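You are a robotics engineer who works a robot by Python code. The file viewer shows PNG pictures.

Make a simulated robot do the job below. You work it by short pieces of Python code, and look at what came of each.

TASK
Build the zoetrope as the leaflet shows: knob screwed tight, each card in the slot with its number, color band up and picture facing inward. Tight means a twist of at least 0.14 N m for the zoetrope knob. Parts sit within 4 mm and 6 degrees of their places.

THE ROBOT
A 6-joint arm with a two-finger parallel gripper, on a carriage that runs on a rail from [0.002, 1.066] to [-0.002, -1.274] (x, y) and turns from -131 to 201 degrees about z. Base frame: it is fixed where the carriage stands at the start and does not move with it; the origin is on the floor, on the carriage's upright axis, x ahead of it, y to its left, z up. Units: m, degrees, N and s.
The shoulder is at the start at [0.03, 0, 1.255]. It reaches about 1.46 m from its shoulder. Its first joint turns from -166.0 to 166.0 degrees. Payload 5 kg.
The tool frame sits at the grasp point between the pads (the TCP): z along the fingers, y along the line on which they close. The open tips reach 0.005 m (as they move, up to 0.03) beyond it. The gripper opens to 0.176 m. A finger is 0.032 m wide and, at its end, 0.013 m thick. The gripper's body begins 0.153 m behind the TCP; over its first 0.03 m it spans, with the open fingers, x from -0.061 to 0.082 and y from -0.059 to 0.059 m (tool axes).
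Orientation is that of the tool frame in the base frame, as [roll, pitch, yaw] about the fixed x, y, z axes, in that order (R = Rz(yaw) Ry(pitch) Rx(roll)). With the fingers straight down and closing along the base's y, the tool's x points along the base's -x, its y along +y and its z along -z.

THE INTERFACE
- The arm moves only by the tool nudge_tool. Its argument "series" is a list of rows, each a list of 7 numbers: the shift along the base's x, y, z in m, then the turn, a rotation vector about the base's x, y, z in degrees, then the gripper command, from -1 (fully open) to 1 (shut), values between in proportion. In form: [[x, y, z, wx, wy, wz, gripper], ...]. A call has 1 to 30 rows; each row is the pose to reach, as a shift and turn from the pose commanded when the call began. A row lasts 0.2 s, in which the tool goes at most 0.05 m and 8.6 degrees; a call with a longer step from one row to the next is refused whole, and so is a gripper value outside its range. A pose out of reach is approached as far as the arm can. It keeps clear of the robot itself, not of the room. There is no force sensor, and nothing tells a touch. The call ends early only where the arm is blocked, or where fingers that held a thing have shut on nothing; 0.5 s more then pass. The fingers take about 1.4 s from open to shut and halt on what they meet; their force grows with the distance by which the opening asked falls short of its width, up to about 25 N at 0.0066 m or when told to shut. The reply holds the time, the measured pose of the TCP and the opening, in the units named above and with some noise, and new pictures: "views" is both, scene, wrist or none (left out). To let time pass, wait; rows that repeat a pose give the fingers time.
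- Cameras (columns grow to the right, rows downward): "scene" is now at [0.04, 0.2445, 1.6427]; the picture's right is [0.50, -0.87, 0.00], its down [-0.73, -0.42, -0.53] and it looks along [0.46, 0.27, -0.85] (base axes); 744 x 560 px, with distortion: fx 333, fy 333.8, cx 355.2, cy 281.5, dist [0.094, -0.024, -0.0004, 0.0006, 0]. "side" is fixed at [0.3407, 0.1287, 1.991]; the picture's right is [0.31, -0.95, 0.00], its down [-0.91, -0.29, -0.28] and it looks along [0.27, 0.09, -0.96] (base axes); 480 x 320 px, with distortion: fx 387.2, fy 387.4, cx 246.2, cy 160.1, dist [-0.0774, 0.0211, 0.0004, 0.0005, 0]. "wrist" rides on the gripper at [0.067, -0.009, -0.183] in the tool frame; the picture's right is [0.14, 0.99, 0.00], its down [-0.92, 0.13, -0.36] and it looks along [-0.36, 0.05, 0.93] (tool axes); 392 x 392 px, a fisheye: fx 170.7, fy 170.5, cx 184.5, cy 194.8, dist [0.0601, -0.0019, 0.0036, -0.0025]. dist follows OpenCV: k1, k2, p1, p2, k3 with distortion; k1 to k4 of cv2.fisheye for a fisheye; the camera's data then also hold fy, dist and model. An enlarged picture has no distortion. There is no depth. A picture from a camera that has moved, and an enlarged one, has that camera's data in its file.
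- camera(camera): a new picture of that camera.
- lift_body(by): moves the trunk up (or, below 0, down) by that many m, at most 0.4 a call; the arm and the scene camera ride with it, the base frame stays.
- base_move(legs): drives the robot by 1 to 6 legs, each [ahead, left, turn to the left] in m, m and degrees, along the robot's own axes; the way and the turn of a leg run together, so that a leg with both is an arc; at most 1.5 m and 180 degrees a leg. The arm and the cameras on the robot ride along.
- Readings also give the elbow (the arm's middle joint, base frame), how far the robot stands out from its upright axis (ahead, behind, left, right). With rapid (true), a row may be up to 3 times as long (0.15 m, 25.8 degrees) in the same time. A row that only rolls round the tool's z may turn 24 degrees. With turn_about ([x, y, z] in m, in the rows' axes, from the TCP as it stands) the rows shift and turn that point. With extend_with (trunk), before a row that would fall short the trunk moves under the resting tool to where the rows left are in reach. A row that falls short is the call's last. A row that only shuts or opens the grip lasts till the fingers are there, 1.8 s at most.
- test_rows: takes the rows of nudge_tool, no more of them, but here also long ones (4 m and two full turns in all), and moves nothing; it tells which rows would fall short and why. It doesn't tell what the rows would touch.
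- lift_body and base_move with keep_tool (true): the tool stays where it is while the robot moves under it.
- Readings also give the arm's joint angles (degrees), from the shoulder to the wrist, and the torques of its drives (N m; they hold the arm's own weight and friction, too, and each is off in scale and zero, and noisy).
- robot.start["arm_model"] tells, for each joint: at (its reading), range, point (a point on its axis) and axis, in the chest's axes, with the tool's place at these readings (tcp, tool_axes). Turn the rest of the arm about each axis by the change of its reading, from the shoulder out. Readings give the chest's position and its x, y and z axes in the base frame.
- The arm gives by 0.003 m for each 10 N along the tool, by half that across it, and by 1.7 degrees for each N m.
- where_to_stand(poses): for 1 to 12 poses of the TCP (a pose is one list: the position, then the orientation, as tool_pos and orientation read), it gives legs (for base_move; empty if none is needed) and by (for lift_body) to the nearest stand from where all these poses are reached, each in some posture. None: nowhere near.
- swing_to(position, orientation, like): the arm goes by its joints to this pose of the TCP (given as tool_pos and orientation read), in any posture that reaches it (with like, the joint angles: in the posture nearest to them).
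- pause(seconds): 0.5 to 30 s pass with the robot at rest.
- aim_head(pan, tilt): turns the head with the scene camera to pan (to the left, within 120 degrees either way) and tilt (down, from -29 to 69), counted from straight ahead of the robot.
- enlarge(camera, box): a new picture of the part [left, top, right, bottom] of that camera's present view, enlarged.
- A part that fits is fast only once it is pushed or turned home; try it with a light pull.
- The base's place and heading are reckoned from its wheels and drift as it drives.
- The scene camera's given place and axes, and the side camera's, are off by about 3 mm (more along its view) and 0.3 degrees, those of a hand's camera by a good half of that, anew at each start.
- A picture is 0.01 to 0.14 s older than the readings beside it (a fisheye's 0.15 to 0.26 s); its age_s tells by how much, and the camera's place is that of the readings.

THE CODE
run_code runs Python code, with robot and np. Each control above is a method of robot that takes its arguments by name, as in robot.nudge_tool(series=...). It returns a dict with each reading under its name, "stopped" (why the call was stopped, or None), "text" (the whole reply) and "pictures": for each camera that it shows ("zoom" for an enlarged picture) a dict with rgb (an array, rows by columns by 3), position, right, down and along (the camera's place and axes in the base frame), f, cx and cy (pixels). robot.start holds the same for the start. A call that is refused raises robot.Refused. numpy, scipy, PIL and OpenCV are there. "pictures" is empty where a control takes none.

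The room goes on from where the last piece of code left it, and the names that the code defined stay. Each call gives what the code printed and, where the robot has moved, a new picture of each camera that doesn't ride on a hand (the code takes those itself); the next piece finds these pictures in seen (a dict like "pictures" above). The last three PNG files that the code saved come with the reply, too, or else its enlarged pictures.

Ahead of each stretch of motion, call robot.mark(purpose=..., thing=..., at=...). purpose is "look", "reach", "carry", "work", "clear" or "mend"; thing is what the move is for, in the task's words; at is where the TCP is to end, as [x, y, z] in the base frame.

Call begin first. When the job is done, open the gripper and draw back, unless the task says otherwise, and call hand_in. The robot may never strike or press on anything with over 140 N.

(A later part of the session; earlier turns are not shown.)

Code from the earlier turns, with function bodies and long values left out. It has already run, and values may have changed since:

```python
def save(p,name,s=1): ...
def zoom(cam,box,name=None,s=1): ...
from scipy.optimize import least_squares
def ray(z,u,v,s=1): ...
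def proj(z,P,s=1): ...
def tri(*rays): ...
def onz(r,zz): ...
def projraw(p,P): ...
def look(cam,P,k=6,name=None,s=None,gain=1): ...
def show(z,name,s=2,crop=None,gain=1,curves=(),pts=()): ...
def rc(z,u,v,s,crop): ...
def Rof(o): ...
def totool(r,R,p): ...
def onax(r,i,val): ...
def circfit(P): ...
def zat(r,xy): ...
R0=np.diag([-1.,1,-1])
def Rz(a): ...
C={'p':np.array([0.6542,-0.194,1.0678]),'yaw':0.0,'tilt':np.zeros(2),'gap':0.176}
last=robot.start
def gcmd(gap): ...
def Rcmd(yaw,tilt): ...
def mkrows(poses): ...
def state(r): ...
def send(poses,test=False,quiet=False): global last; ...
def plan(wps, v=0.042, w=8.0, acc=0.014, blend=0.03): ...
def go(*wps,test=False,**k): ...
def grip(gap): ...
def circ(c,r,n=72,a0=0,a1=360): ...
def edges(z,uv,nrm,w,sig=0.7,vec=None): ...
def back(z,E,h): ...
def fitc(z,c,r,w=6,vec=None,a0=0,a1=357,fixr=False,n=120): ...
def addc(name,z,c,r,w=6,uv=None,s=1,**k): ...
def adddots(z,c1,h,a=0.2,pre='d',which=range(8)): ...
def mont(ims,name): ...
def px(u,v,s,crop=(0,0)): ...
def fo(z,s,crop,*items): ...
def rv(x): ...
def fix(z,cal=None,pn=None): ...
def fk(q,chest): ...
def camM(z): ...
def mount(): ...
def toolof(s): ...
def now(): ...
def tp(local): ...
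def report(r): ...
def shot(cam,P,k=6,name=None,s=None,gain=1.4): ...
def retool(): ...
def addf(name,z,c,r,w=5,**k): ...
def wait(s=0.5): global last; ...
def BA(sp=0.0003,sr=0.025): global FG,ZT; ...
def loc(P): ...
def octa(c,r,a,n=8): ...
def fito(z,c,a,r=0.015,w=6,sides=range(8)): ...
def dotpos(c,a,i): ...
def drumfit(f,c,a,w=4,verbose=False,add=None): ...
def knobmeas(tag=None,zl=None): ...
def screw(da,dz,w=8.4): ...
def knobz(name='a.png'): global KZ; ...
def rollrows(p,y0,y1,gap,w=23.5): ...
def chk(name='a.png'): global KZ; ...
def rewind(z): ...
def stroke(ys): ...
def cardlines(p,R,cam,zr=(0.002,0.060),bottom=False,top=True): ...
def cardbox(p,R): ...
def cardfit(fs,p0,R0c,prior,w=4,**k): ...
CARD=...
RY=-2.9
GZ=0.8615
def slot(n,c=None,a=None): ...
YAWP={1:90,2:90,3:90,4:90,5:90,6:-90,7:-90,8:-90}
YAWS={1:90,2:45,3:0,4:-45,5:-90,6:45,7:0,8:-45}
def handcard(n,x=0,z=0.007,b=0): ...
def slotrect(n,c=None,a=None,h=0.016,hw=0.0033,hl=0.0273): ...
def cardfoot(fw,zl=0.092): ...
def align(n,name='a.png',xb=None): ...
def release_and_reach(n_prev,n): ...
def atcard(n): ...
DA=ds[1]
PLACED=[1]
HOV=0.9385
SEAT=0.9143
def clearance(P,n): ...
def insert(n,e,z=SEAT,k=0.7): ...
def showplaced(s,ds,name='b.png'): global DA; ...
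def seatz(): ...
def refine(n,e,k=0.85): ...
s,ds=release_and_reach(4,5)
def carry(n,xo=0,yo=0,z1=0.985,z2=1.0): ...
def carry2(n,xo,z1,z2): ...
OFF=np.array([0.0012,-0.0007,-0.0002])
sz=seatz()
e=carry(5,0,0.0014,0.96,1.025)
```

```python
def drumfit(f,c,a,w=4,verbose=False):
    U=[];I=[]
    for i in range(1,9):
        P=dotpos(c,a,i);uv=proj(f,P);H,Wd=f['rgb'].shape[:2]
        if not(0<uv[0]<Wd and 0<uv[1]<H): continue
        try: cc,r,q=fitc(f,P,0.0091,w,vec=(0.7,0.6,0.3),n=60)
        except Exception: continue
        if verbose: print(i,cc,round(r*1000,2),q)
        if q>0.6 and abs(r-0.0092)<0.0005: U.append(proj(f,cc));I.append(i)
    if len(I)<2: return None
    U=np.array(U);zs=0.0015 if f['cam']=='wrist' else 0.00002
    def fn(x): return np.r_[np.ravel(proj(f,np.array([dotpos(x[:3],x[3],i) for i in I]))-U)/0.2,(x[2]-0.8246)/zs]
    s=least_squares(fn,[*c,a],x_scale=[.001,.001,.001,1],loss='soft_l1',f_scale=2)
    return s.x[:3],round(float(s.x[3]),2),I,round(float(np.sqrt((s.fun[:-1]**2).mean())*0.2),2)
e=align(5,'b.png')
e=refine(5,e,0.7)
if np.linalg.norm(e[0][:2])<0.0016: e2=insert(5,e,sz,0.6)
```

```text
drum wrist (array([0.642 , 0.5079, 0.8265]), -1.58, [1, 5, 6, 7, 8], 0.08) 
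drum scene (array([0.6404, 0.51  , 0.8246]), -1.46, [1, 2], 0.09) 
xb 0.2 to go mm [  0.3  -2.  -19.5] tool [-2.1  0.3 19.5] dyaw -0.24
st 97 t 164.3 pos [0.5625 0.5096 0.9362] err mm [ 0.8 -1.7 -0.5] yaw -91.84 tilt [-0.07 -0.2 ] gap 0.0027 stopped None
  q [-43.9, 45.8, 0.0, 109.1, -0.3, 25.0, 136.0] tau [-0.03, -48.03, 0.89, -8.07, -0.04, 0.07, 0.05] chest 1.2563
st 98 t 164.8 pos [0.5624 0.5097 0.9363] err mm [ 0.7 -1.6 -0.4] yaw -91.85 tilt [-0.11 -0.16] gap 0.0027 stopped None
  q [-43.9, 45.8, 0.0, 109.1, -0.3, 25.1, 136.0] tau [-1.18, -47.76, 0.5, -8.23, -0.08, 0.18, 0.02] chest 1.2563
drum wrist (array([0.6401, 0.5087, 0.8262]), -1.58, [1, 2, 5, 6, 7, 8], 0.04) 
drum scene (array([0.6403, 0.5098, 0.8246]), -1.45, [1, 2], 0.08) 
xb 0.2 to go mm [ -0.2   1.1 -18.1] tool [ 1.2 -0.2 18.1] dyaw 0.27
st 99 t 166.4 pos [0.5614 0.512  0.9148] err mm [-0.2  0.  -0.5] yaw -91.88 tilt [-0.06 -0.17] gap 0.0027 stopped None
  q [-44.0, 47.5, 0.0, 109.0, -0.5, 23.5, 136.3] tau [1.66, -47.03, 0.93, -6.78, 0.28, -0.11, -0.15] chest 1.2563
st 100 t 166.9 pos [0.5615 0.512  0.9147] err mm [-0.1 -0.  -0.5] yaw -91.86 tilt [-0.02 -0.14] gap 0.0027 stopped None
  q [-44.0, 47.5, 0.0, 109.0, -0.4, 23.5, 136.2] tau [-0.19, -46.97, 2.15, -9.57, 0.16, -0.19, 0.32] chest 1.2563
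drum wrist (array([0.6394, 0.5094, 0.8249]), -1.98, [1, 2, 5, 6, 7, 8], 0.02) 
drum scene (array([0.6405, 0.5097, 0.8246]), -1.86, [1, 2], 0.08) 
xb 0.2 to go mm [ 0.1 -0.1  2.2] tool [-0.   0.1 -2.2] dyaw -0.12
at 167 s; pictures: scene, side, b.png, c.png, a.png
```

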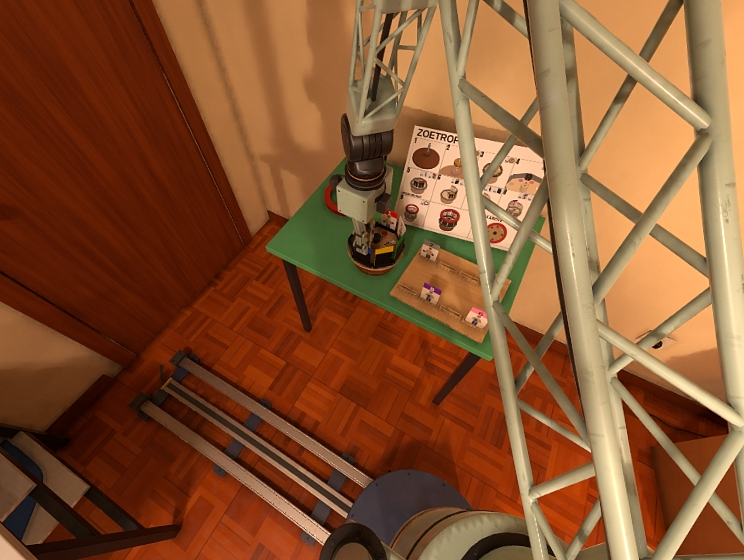

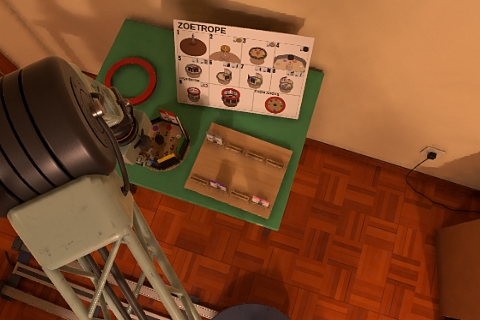

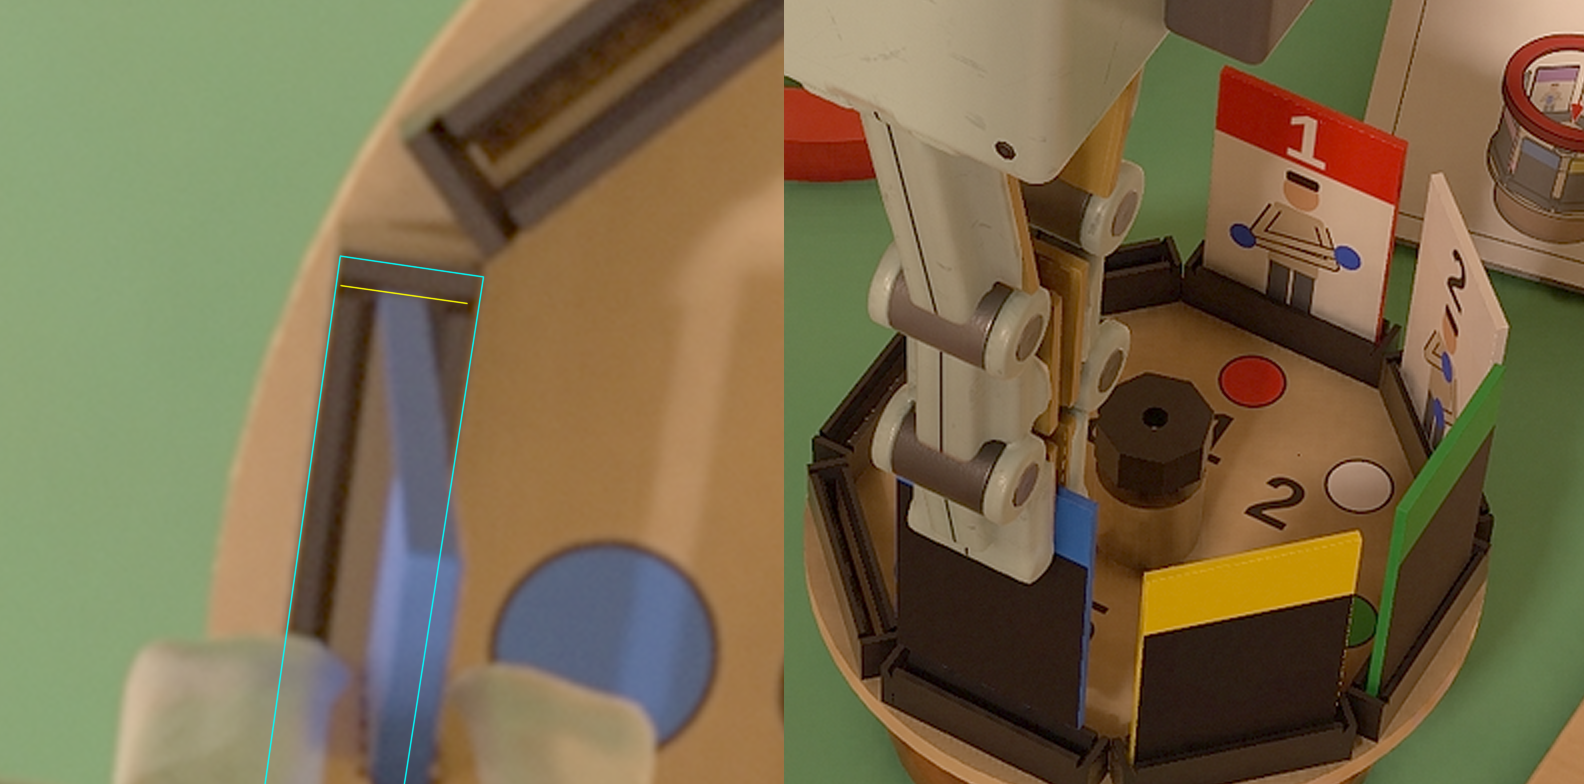

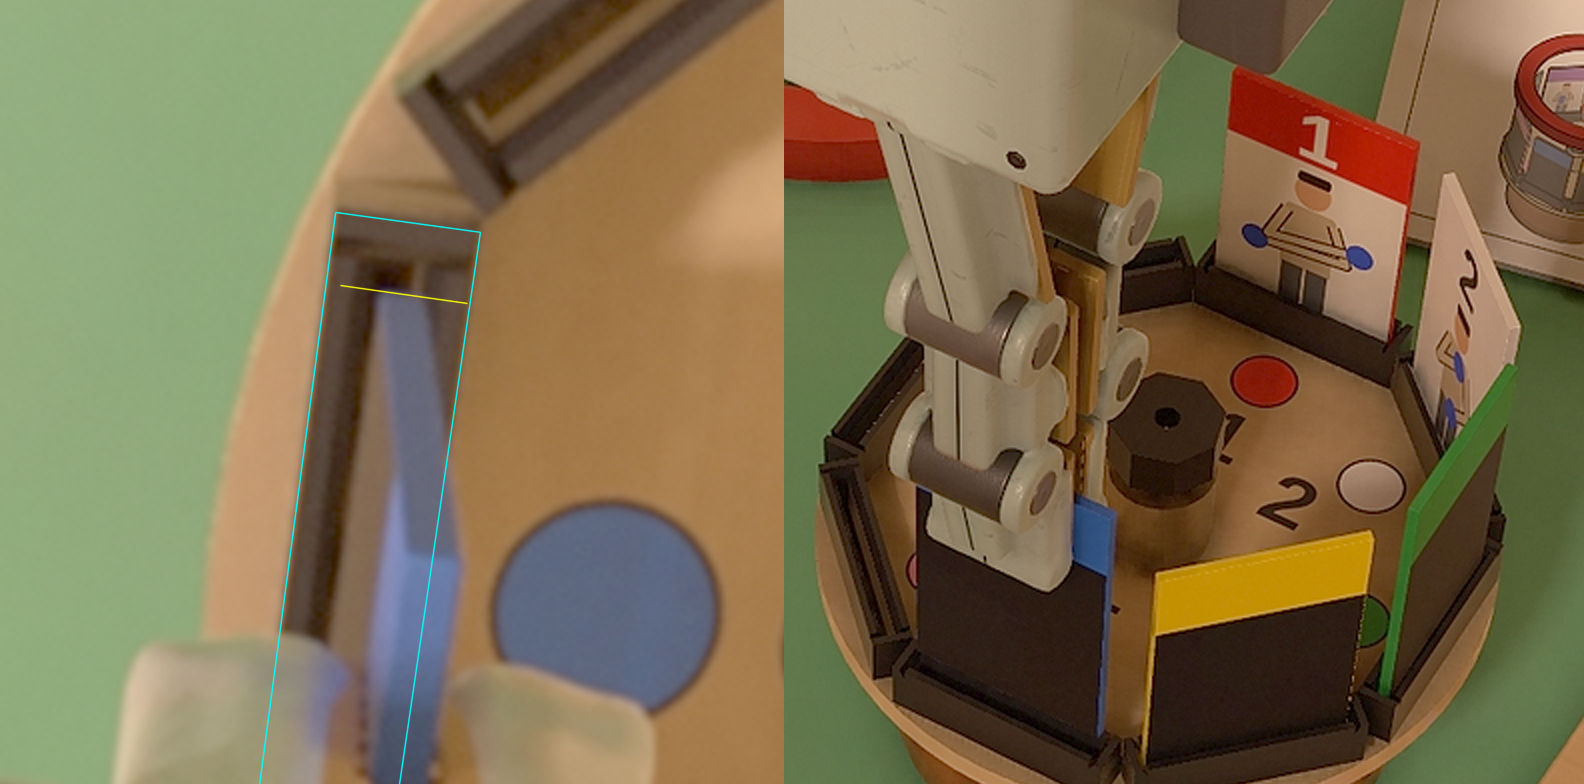

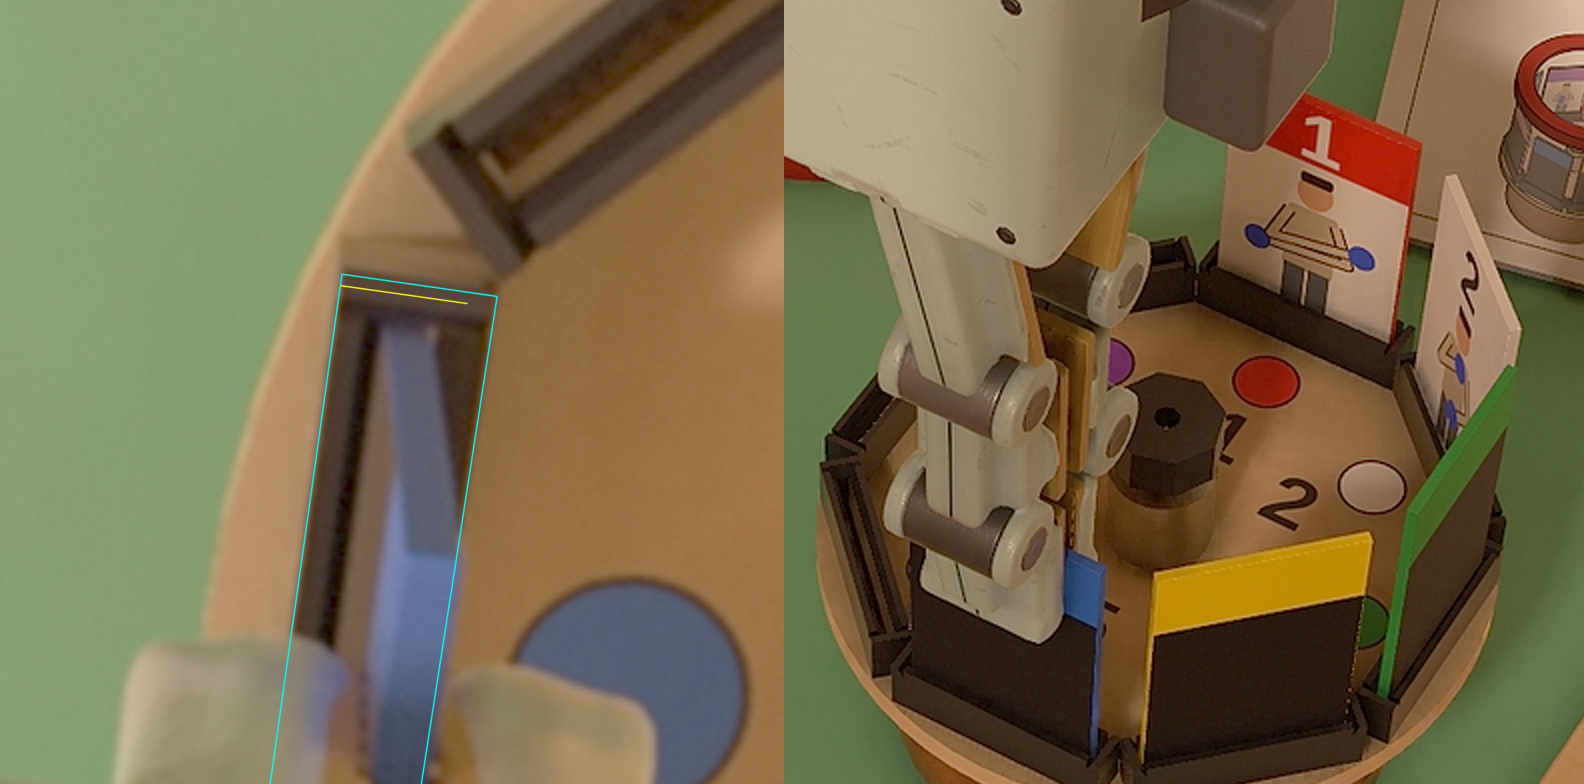

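```python
PLACED.append(5);DA=-1.9
g=np.r_[CARD[6][:2],GZ]
go(dict(p=np.r_[C['p'][:2],0.98],blend=0.03),dict(p=np.r_[g[:2],0.95]-OFF,yaw=YAWP[6]+RY,blend=0.045),dict(p=g-OFF),test=True)
s,ds=release_and_reach(5,6);showplaced(s,ds)
```

```text
every row is in reach
st 101 t 167.4 pos [0.5619 0.5108 0.9154] err mm [ 0.3 -1.3  0.1] yaw -91.32 tilt [ 0.04 -0.25] gap 0.0221 stopped None
  q [-44.0, 47.4, 0.0, 109.1, -0.4, 23.4, 135.7] tau [1.69, -47.23, 0.25, -9.36, 0.21, -0.08, 0.16] chest 1.2563
st 102 t 170.9 pos [0.5594 0.1526 0.8592] err mm [-0.1 -2.2 -2.5] yaw -92.92 tilt [0.03 0.05] gap 0.0221 stopped None
  q [-16.2, 47.2, 0.0, 132.9, 5.9, 0.0, 103.0] tau [1.69, -41.84, 0.77, -3.38, 0.09, 0.06, 0.06] chest 1.2563
st 103 t 171.4 pos [0.5593 0.1525 0.8593] err mm [-0.2 -2.3 -2.4] yaw -92.92 tilt [0.03 0.01] gap 0.0221 stopped None
  q [-16.2, 47.1, 0.0, 132.9, 6.0, 0.0, 102.9] tau [0.34, -41.87, 0.05, -3.03, 0.06, -0.12, -0.01] chest 1.2563
drum (array([0.6404, 0.5099, 0.8246]), -1.68, [1, 2, 7, 8], 0.16)
at 171 s; pictures: scene, side, a.png, b.png
```

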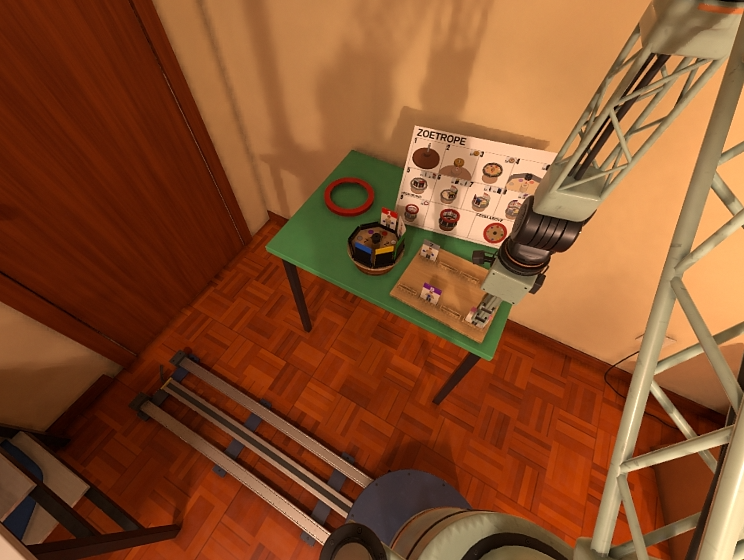

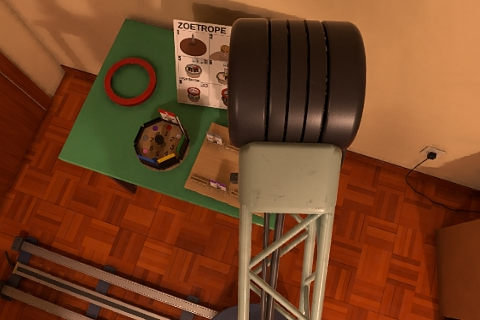

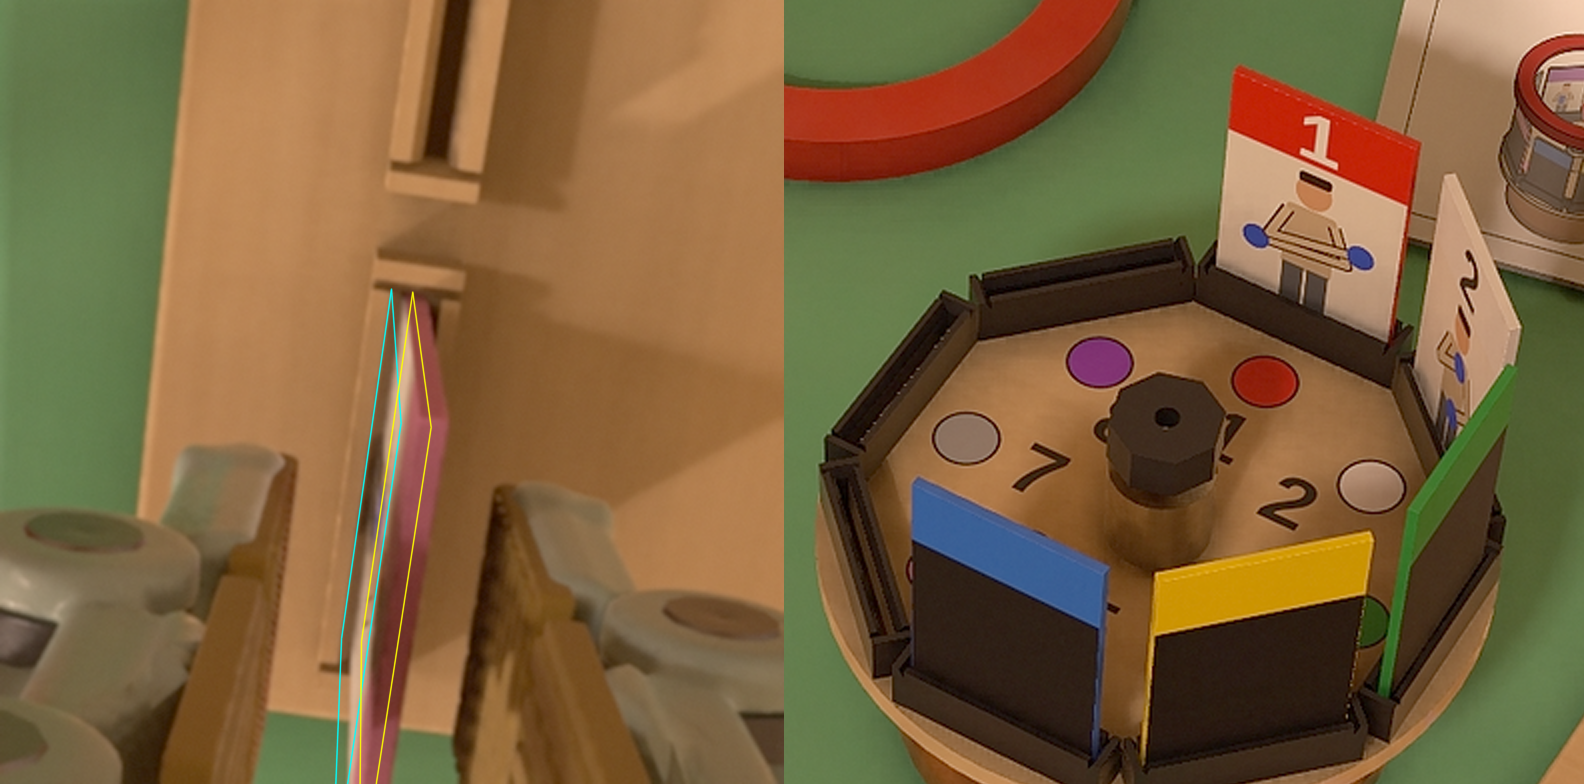

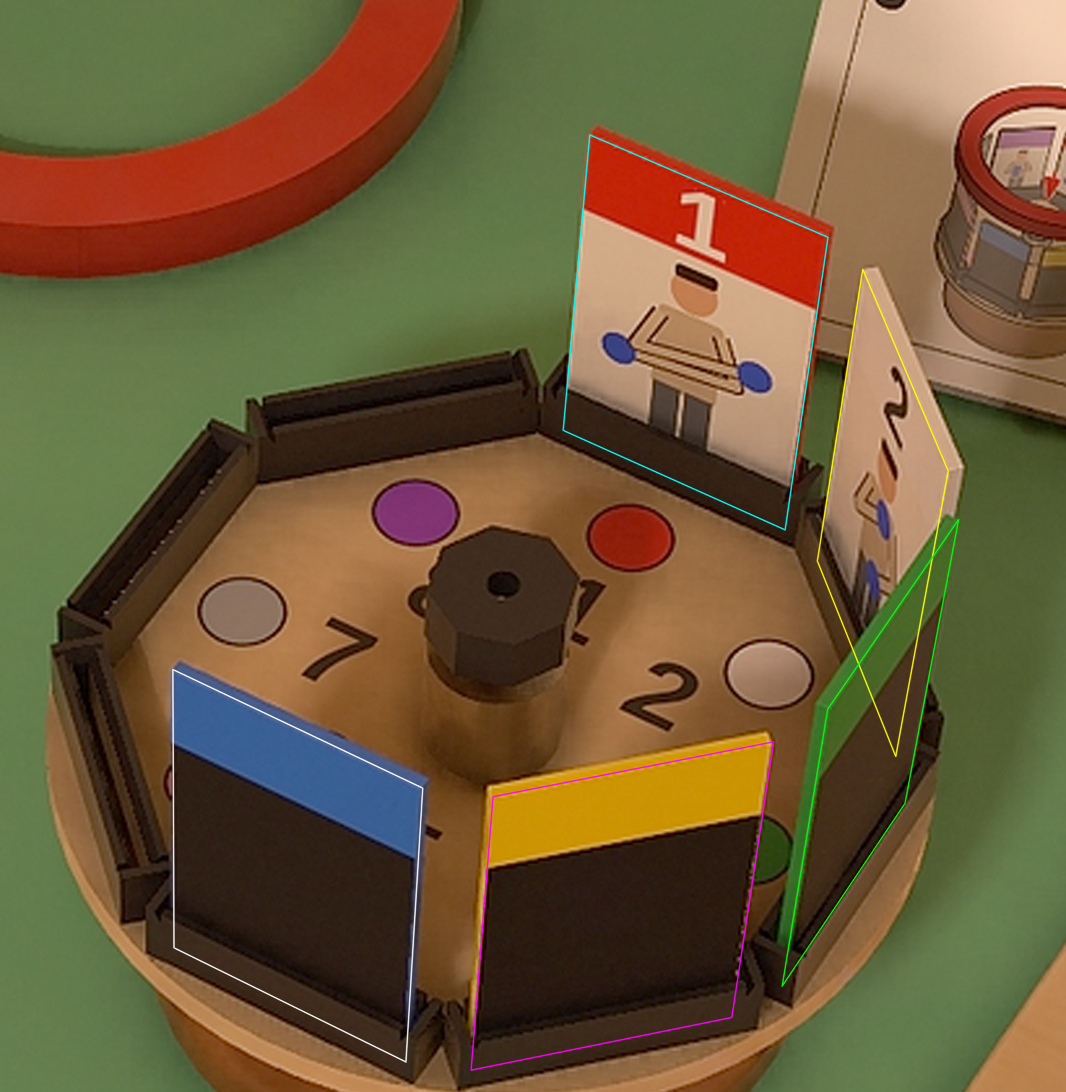

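```python
OFF=np.array([0.0009,-0.0008,-0.0002])
sz=seatz();e=carry(6,0.0009,0.0013,0.99,1.035)
```

```text
st 104 t 172.0 pos [0.561  0.1543 0.8611] err mm [ 0.1 -0.5 -0.6] yaw -92.81 tilt [ 0.15 -0.01] gap 0.0025 stopped None
  q [-16.2, 47.2, 0.0, 132.7, 6.1, 0.2, 102.9] tau [0.35, -41.93, 1.43, -2.11, 0.02, 0.0, 0.12] chest 1.2563
dz 0.0 clear 0.010612984652178166 24
st 105 t 177.2 pos [0.5863 0.5667 0.9387] err mm [-0.5 -1.3  0. ] yaw 43.06 tilt [ 0.03 -0.04] gap 0.0025 stopped None
  q [-45.5, 48.3, 0.0, 101.1, 0.0, 30.5, 2.4] tau [3.15, -49.14, 0.92, -11.15, 0.01, 0.16, 0.04] chest 1.2563
st 106 t 177.7 pos [0.5864 0.5665 0.9385] err mm [-0.5 -1.5 -0.2] yaw 43.02 tilt [0.02 0.01] gap 0.0025 stopped None
  q [-45.4, 48.3, 0.0, 101.0, 0.1, 30.5, 2.4] tau [0.82, -50.42, 0.41, -13.57, -0.01, 0.48, 0.35] chest 1.2563
drum wrist (array([0.6398, 0.5104, 0.8251]), -1.68, [1, 2, 3, 4, 5, 6, 8], 0.02) 
drum scene (array([0.6404, 0.5099, 0.8246]), -1.68, [1, 2, 7, 8], 0.16) 
xb 0.1 to go mm [  0.2   0.6 -21.4] tool [-0.5  0.3 21.4] dyaw 0.30
at 178 s; pictures: scene, side, a.png
```

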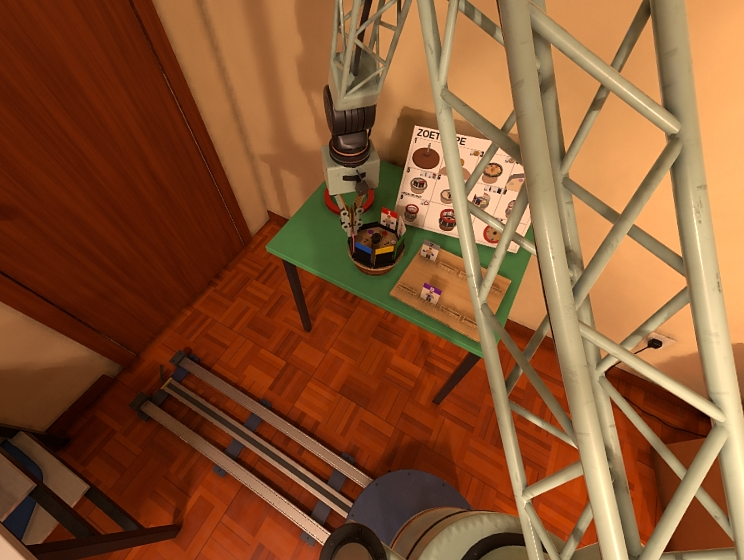

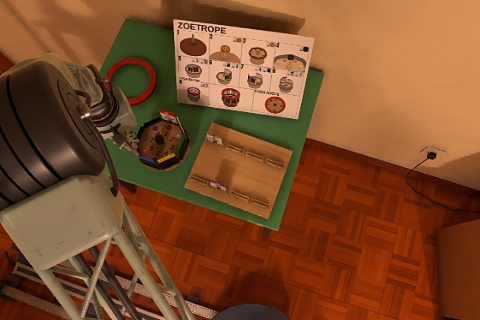

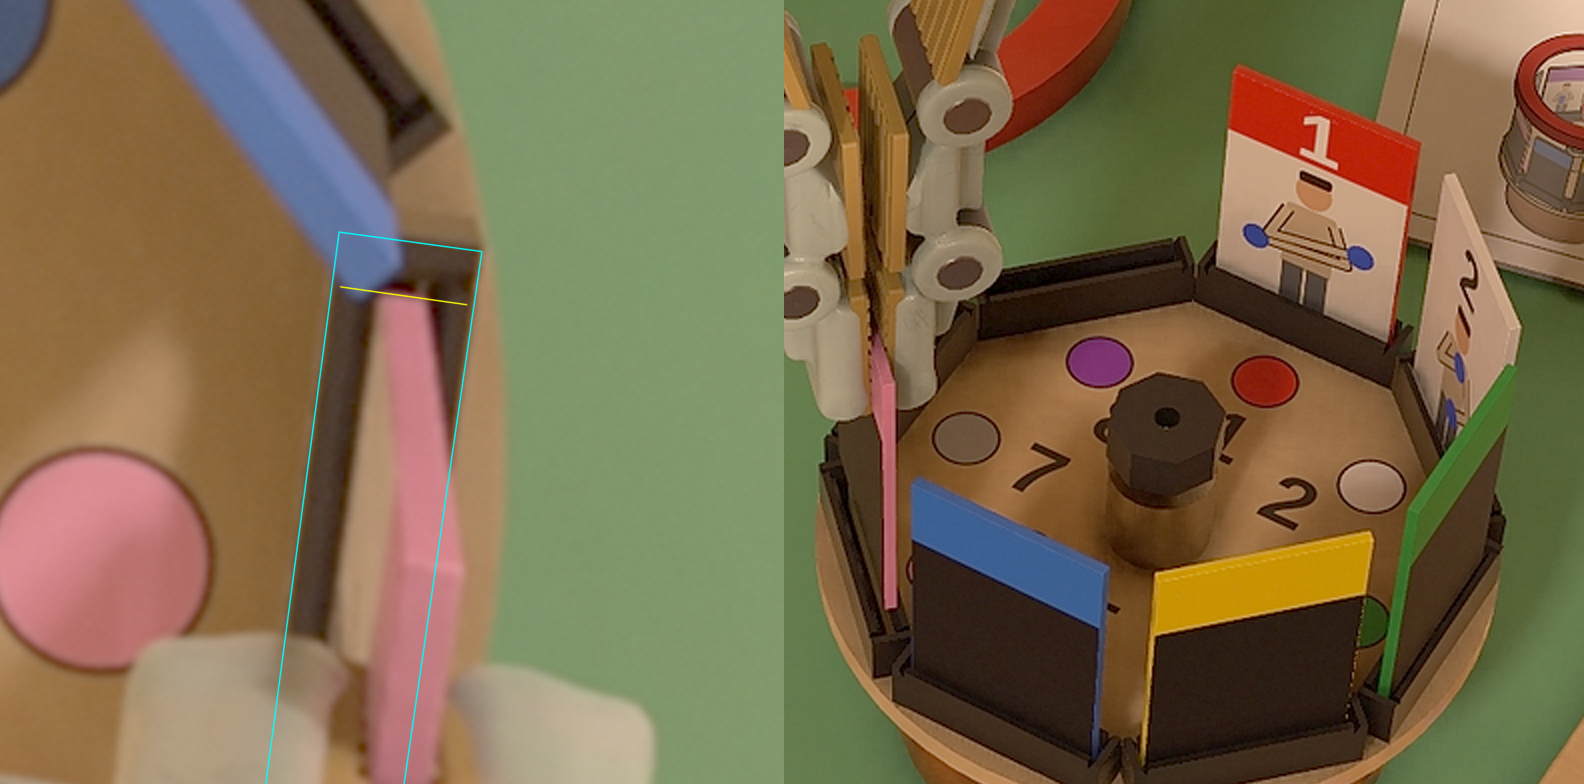

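```python
e2=insert(6,e,0.9148,0.6)
```

```text
st 107 t 179.3 pos [0.588  0.5677 0.9154] err mm [ 1.  -0.6  0.6] yaw 43.53 tilt [-0.07  0.15] gap 0.0025 stopped None
  q [-45.5, 50.1, 0.0, 100.7, 0.1, 29.1, 1.9] tau [1.79, -50.17, 2.5, -10.14, 0.07, 0.35, 0.01] chest 1.2563
st 108 t 179.8 pos [0.588  0.5677 0.9157] err mm [ 1.1 -0.6  0.9] yaw 43.52 tilt [-0.04  0.11] gap 0.0025 stopped None
  q [-45.5, 50.1, 0.0, 100.8, 0.1, 29.0, 1.9] tau [-0.94, -50.29, 2.6, -11.85, -0.18, 0.08, 0.23] chest 1.2563
drum wrist (array([0.6404, 0.51  , 0.8256]), -1.99, [1, 2, 3, 4, 5, 6, 8], 0.03) 
drum scene (array([0.6404, 0.51  , 0.8246]), -2.0, [1, 2, 7, 8], 0.16) 
xb 0.1 to go mm [-0.5 -0.6  1.9] tool [ 0.8 -0.1 -1.9] dyaw -0.51
at 180 s; pictures: scene, side, a.png
```

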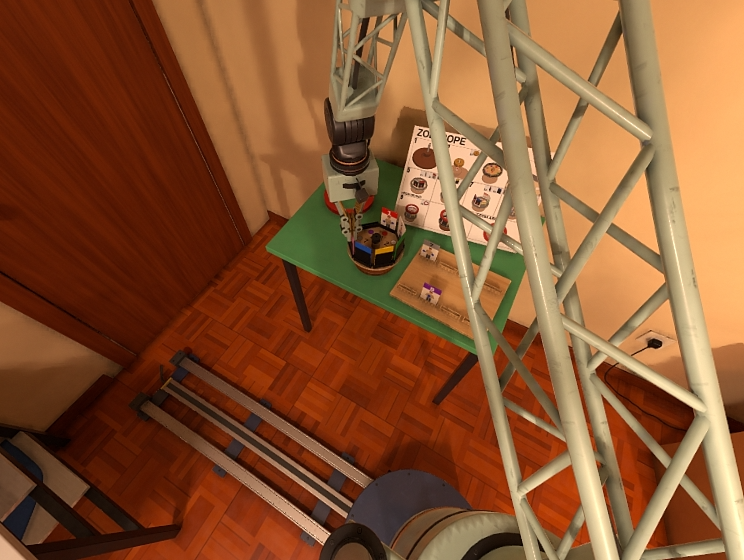

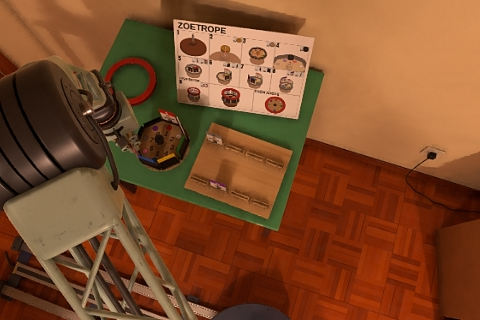

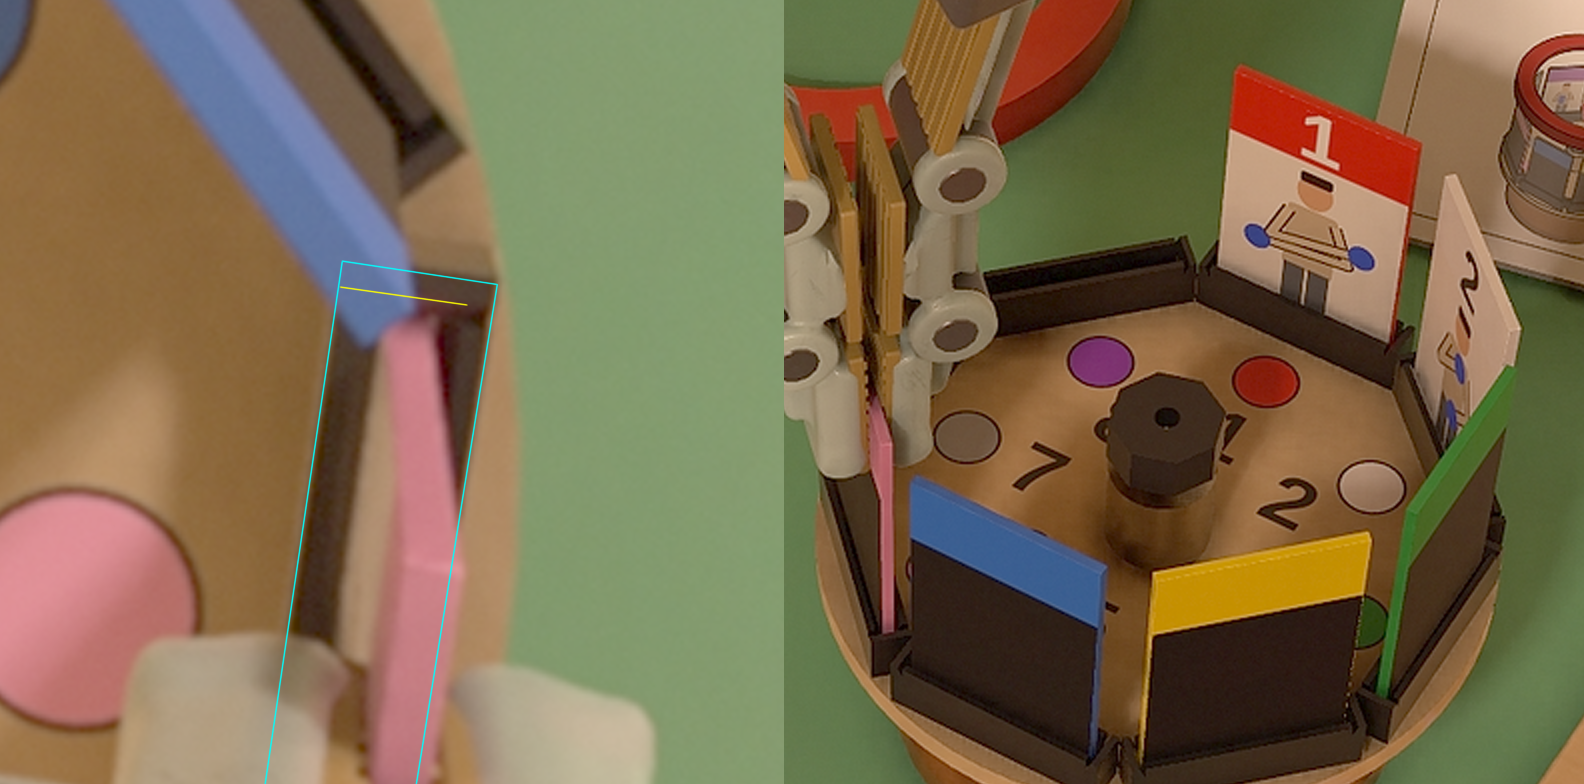

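```python
PLACED.append(6);DA=-2.0
s,ds=release_and_reach(6,7);showplaced(s,ds)
```

```text
st 109 t 180.3 pos [0.588  0.5677 0.9157] err mm [ 1.1 -0.6  0.9] yaw 43.52 tilt [-0.04  0.11] gap 0.0221 stopped None
  q [-45.5, 50.1, 0.0, 100.8, 0.1, 29.0, 1.9] tau [-0.1, -50.14, 0.57, -11.27, -0.19, 0.09, 0.27] chest 1.2563
st 110 t 185.5 pos [0.7124 0.3585 0.8605] err mm [ 1.3  0.6 -1.2] yaw -92.68 tilt [ 0.07 -0.01] gap 0.0221 stopped None
  q [-27.8, 53.1, 0.0, 104.0, 0.0, 23.0, 120.4] tau [-1.5, -52.37, 2.83, -10.06, 0.06, 0.2, -0.12] chest 1.2563
st 111 t 186.0 pos [0.7124 0.3585 0.8604] err mm [ 1.3  0.6 -1.3] yaw -92.68 tilt [ 0.1  -0.05] gap 0.0221 stopped None
  q [-27.8, 53.1, 0.0, 104.0, 0.0, 22.9, 120.4] tau [-0.04, -51.28, 1.6, -10.08, 0.2, 0.26, 0.38] chest 1.2563
drum (array([0.6404, 0.51  , 0.8246]), -2.0, [1, 2, 7, 8], 0.17)
at 186 s; pictures: scene, side, a.png, b.png
```

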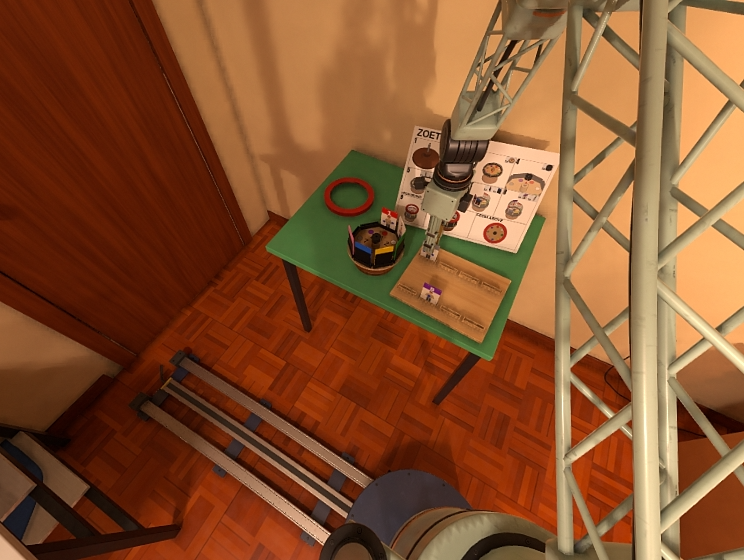

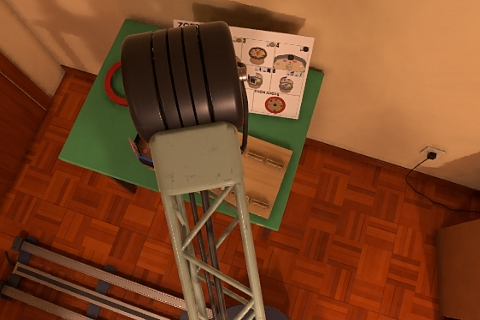

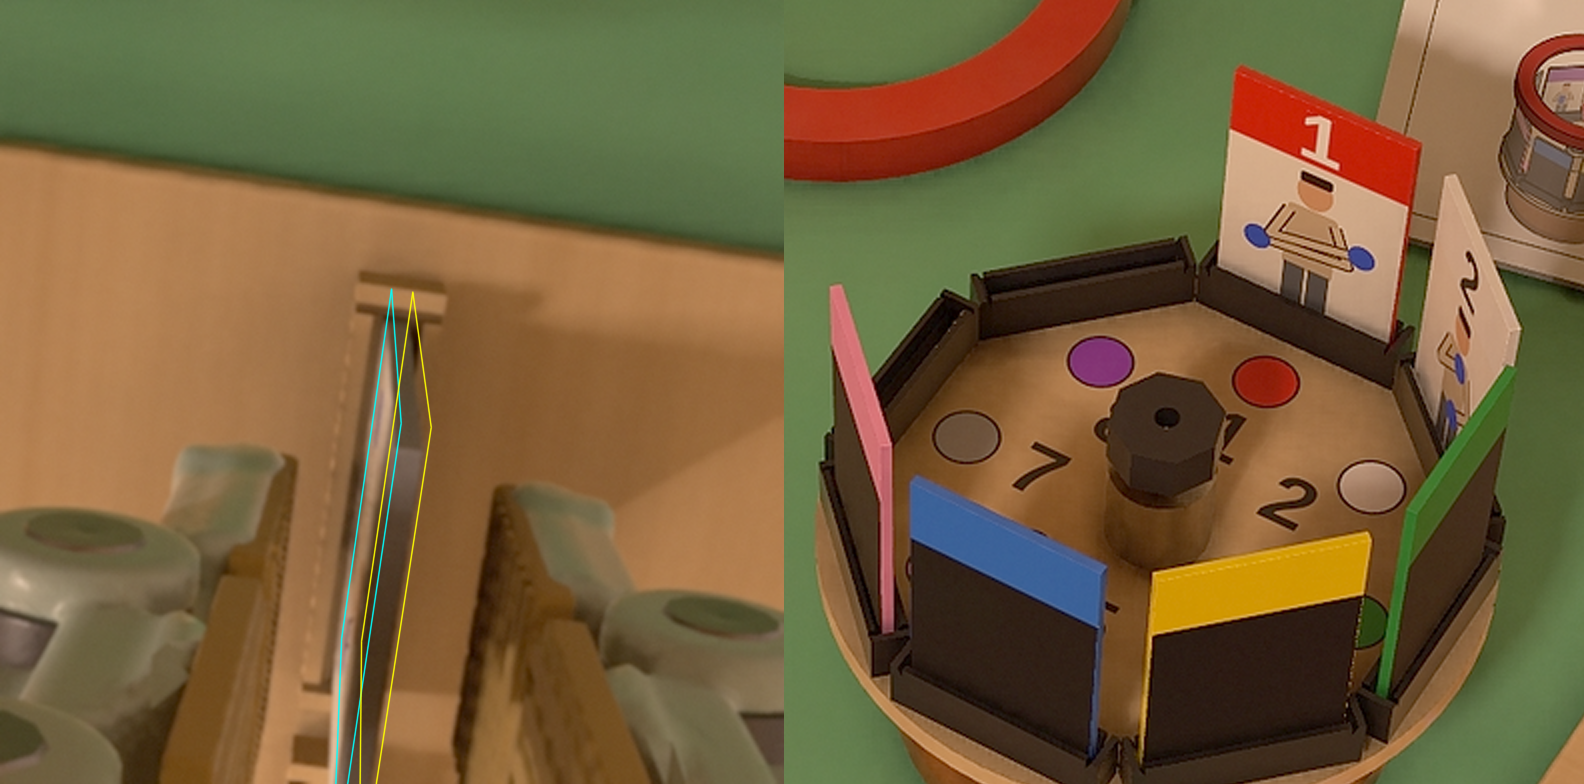

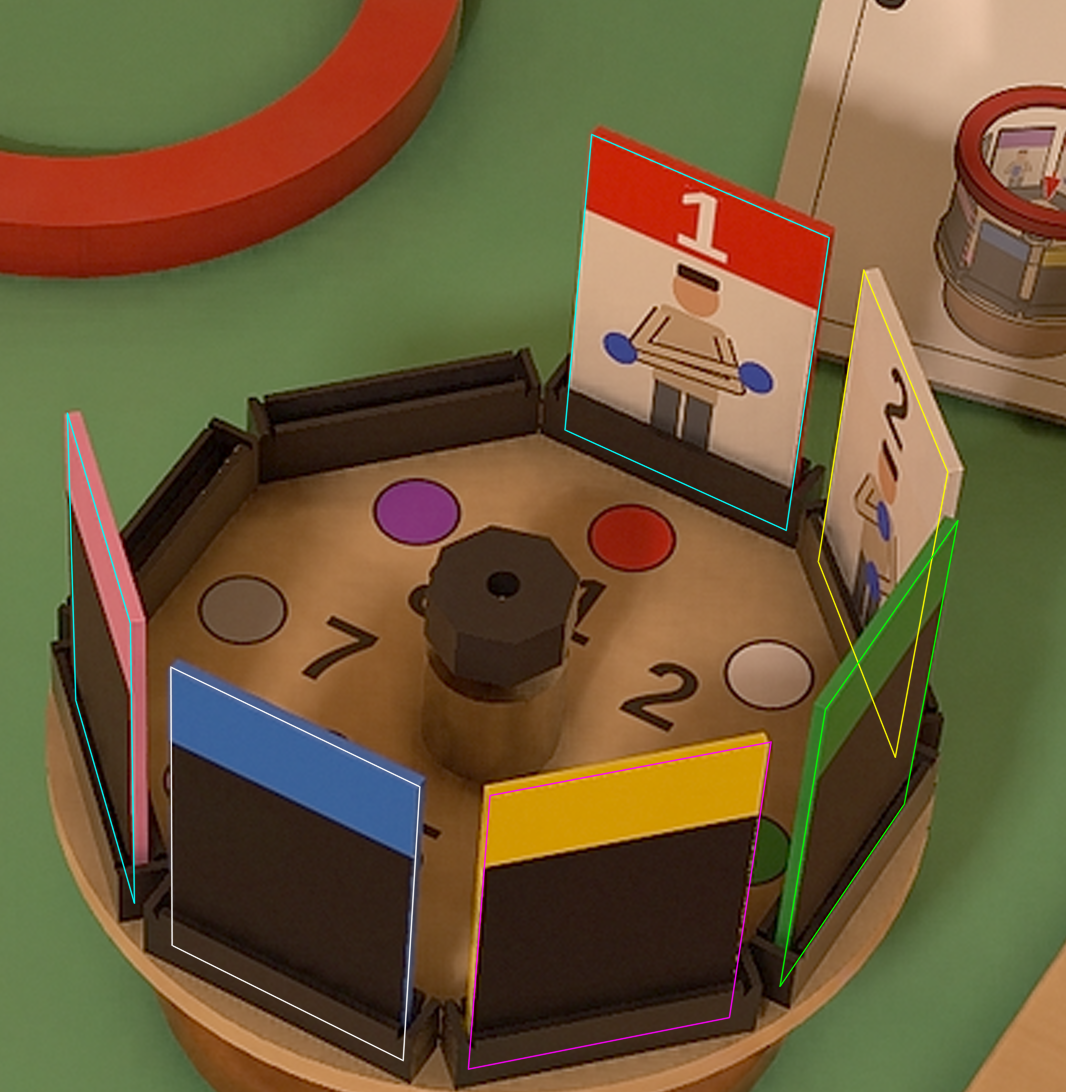

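```python
sz=seatz();e=carry(7,-0.0022,0,1.03,1.035)
```

```text
st 112 t 186.7 pos [0.7124 0.3585 0.8604] err mm [ 1.4  0.6 -1.3] yaw -92.67 tilt [ 0.1  -0.05] gap 0.0027 stopped None
  q [-27.8, 53.1, 0.0, 104.0, 0.0, 22.9, 120.4] tau [1.65, -49.82, 1.71, -8.25, 0.01, 0.31, 0.08] chest 1.2563
dz 0.07 clear 0.008889955980636301 23
Traceback (most recent call last):
  File "code73", line 2, in <module>
    sz=seatz();e=carry(7,-0.0022,0,1.03,1.035)
                 ~~~~~^^^^^^^^^^^^^^^^^^^^^^^^
  File "code67", line 7, in carry
    return carry2(n,xo,z1,z2)
  File "code67", line 15, in carry2
    print('dz',dz,'clear',c,len(P));assert c>0.009 and len(P)<=30
                                           ^^^^^^^^^^^^^^^^^^^^^^
AssertionError
at 187 s; pictures: scene, side
```

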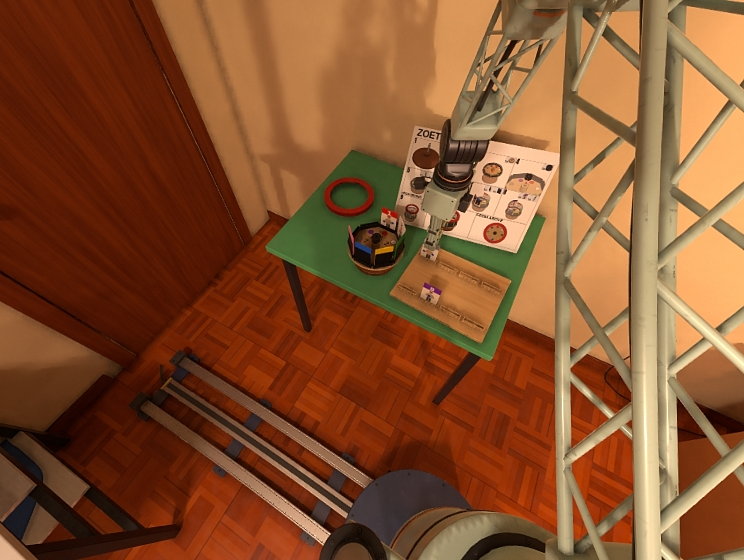

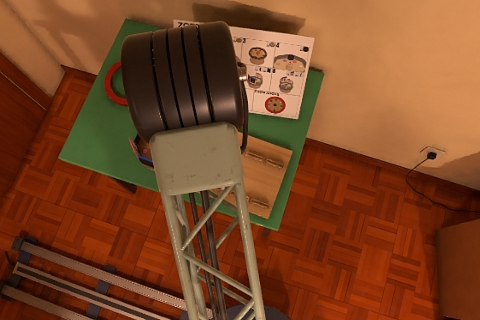

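```python
def carry2(n,xo,z1,z2):
    h=np.r_[(slot(n)-Rz(YAWS[n]+DA)@R0@[xo,0,0])[:2],HOV]
    robot.mark(purpose='carry',thing='card %d'%n,at=[h[0],h[1],SEAT])
    for dz in np.arange(0,0.04,0.01):
        P=plan([dict(p=np.r_[C['p'][:2],z1+dz/2],blend=0.03),dict(p=np.r_[h[:2],z2+dz]-OFF,yaw=YAWS[n]+DA,blend=0.03),dict(p=h-OFF)],acc=0.013,w=8.5)
        c=clearance([(p+OFF+Rz(y)@R0@[xo,0,0],y,t,g) for p,y,t,g in P],n)
        if c>0.009: break
    print('dz',dz,'clear',c,len(P));assert c>0.009 and len(P)<=30
    send(P);wait();return align(n)
e=carry2(7,-0.0022,1.03,1.035)
```

```text
dz 0.0 clear 0.010941362456277155 20
st 113 t 191.1 pos [0.6422 0.5897 0.94  ] err mm [2.2 1.1 1.3] yaw -2.05 tilt [-0.19  0.11] gap 0.0027 stopped None
  q [-44.0, 51.4, 0.0, 92.3, -0.2, 36.4, 46.1] tau [-0.24, -54.2, 2.76, -11.62, 0.1, 0.01, 0.05] chest 1.2563
st 114 t 191.6 pos [0.6422 0.5897 0.9404] err mm [2.2 1.1 1.7] yaw -2.07 tilt [-0.19  0.09] gap 0.0027 stopped None
  q [-44.0, 51.4, 0.0, 92.3, -0.2, 36.5, 46.2] tau [1.19, -51.48, 1.48, -11.79, 0.13, 0.09, 0.1] chest 1.2563
drum wrist (array([0.6408, 0.5102, 0.8254]), -2.06, [1, 2, 3, 4, 5, 6, 7], 0.04) 
drum scene (array([0.6404, 0.5099, 0.8246]), -2.0, [1, 2, 7, 8], 0.16) 
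xb -2.7 to go mm [ -1.1  -1.3 -23. ] tool [ 1.1 -1.3 23. ] dyaw 0.01
at 192 s; pictures: scene, side, a.png
```

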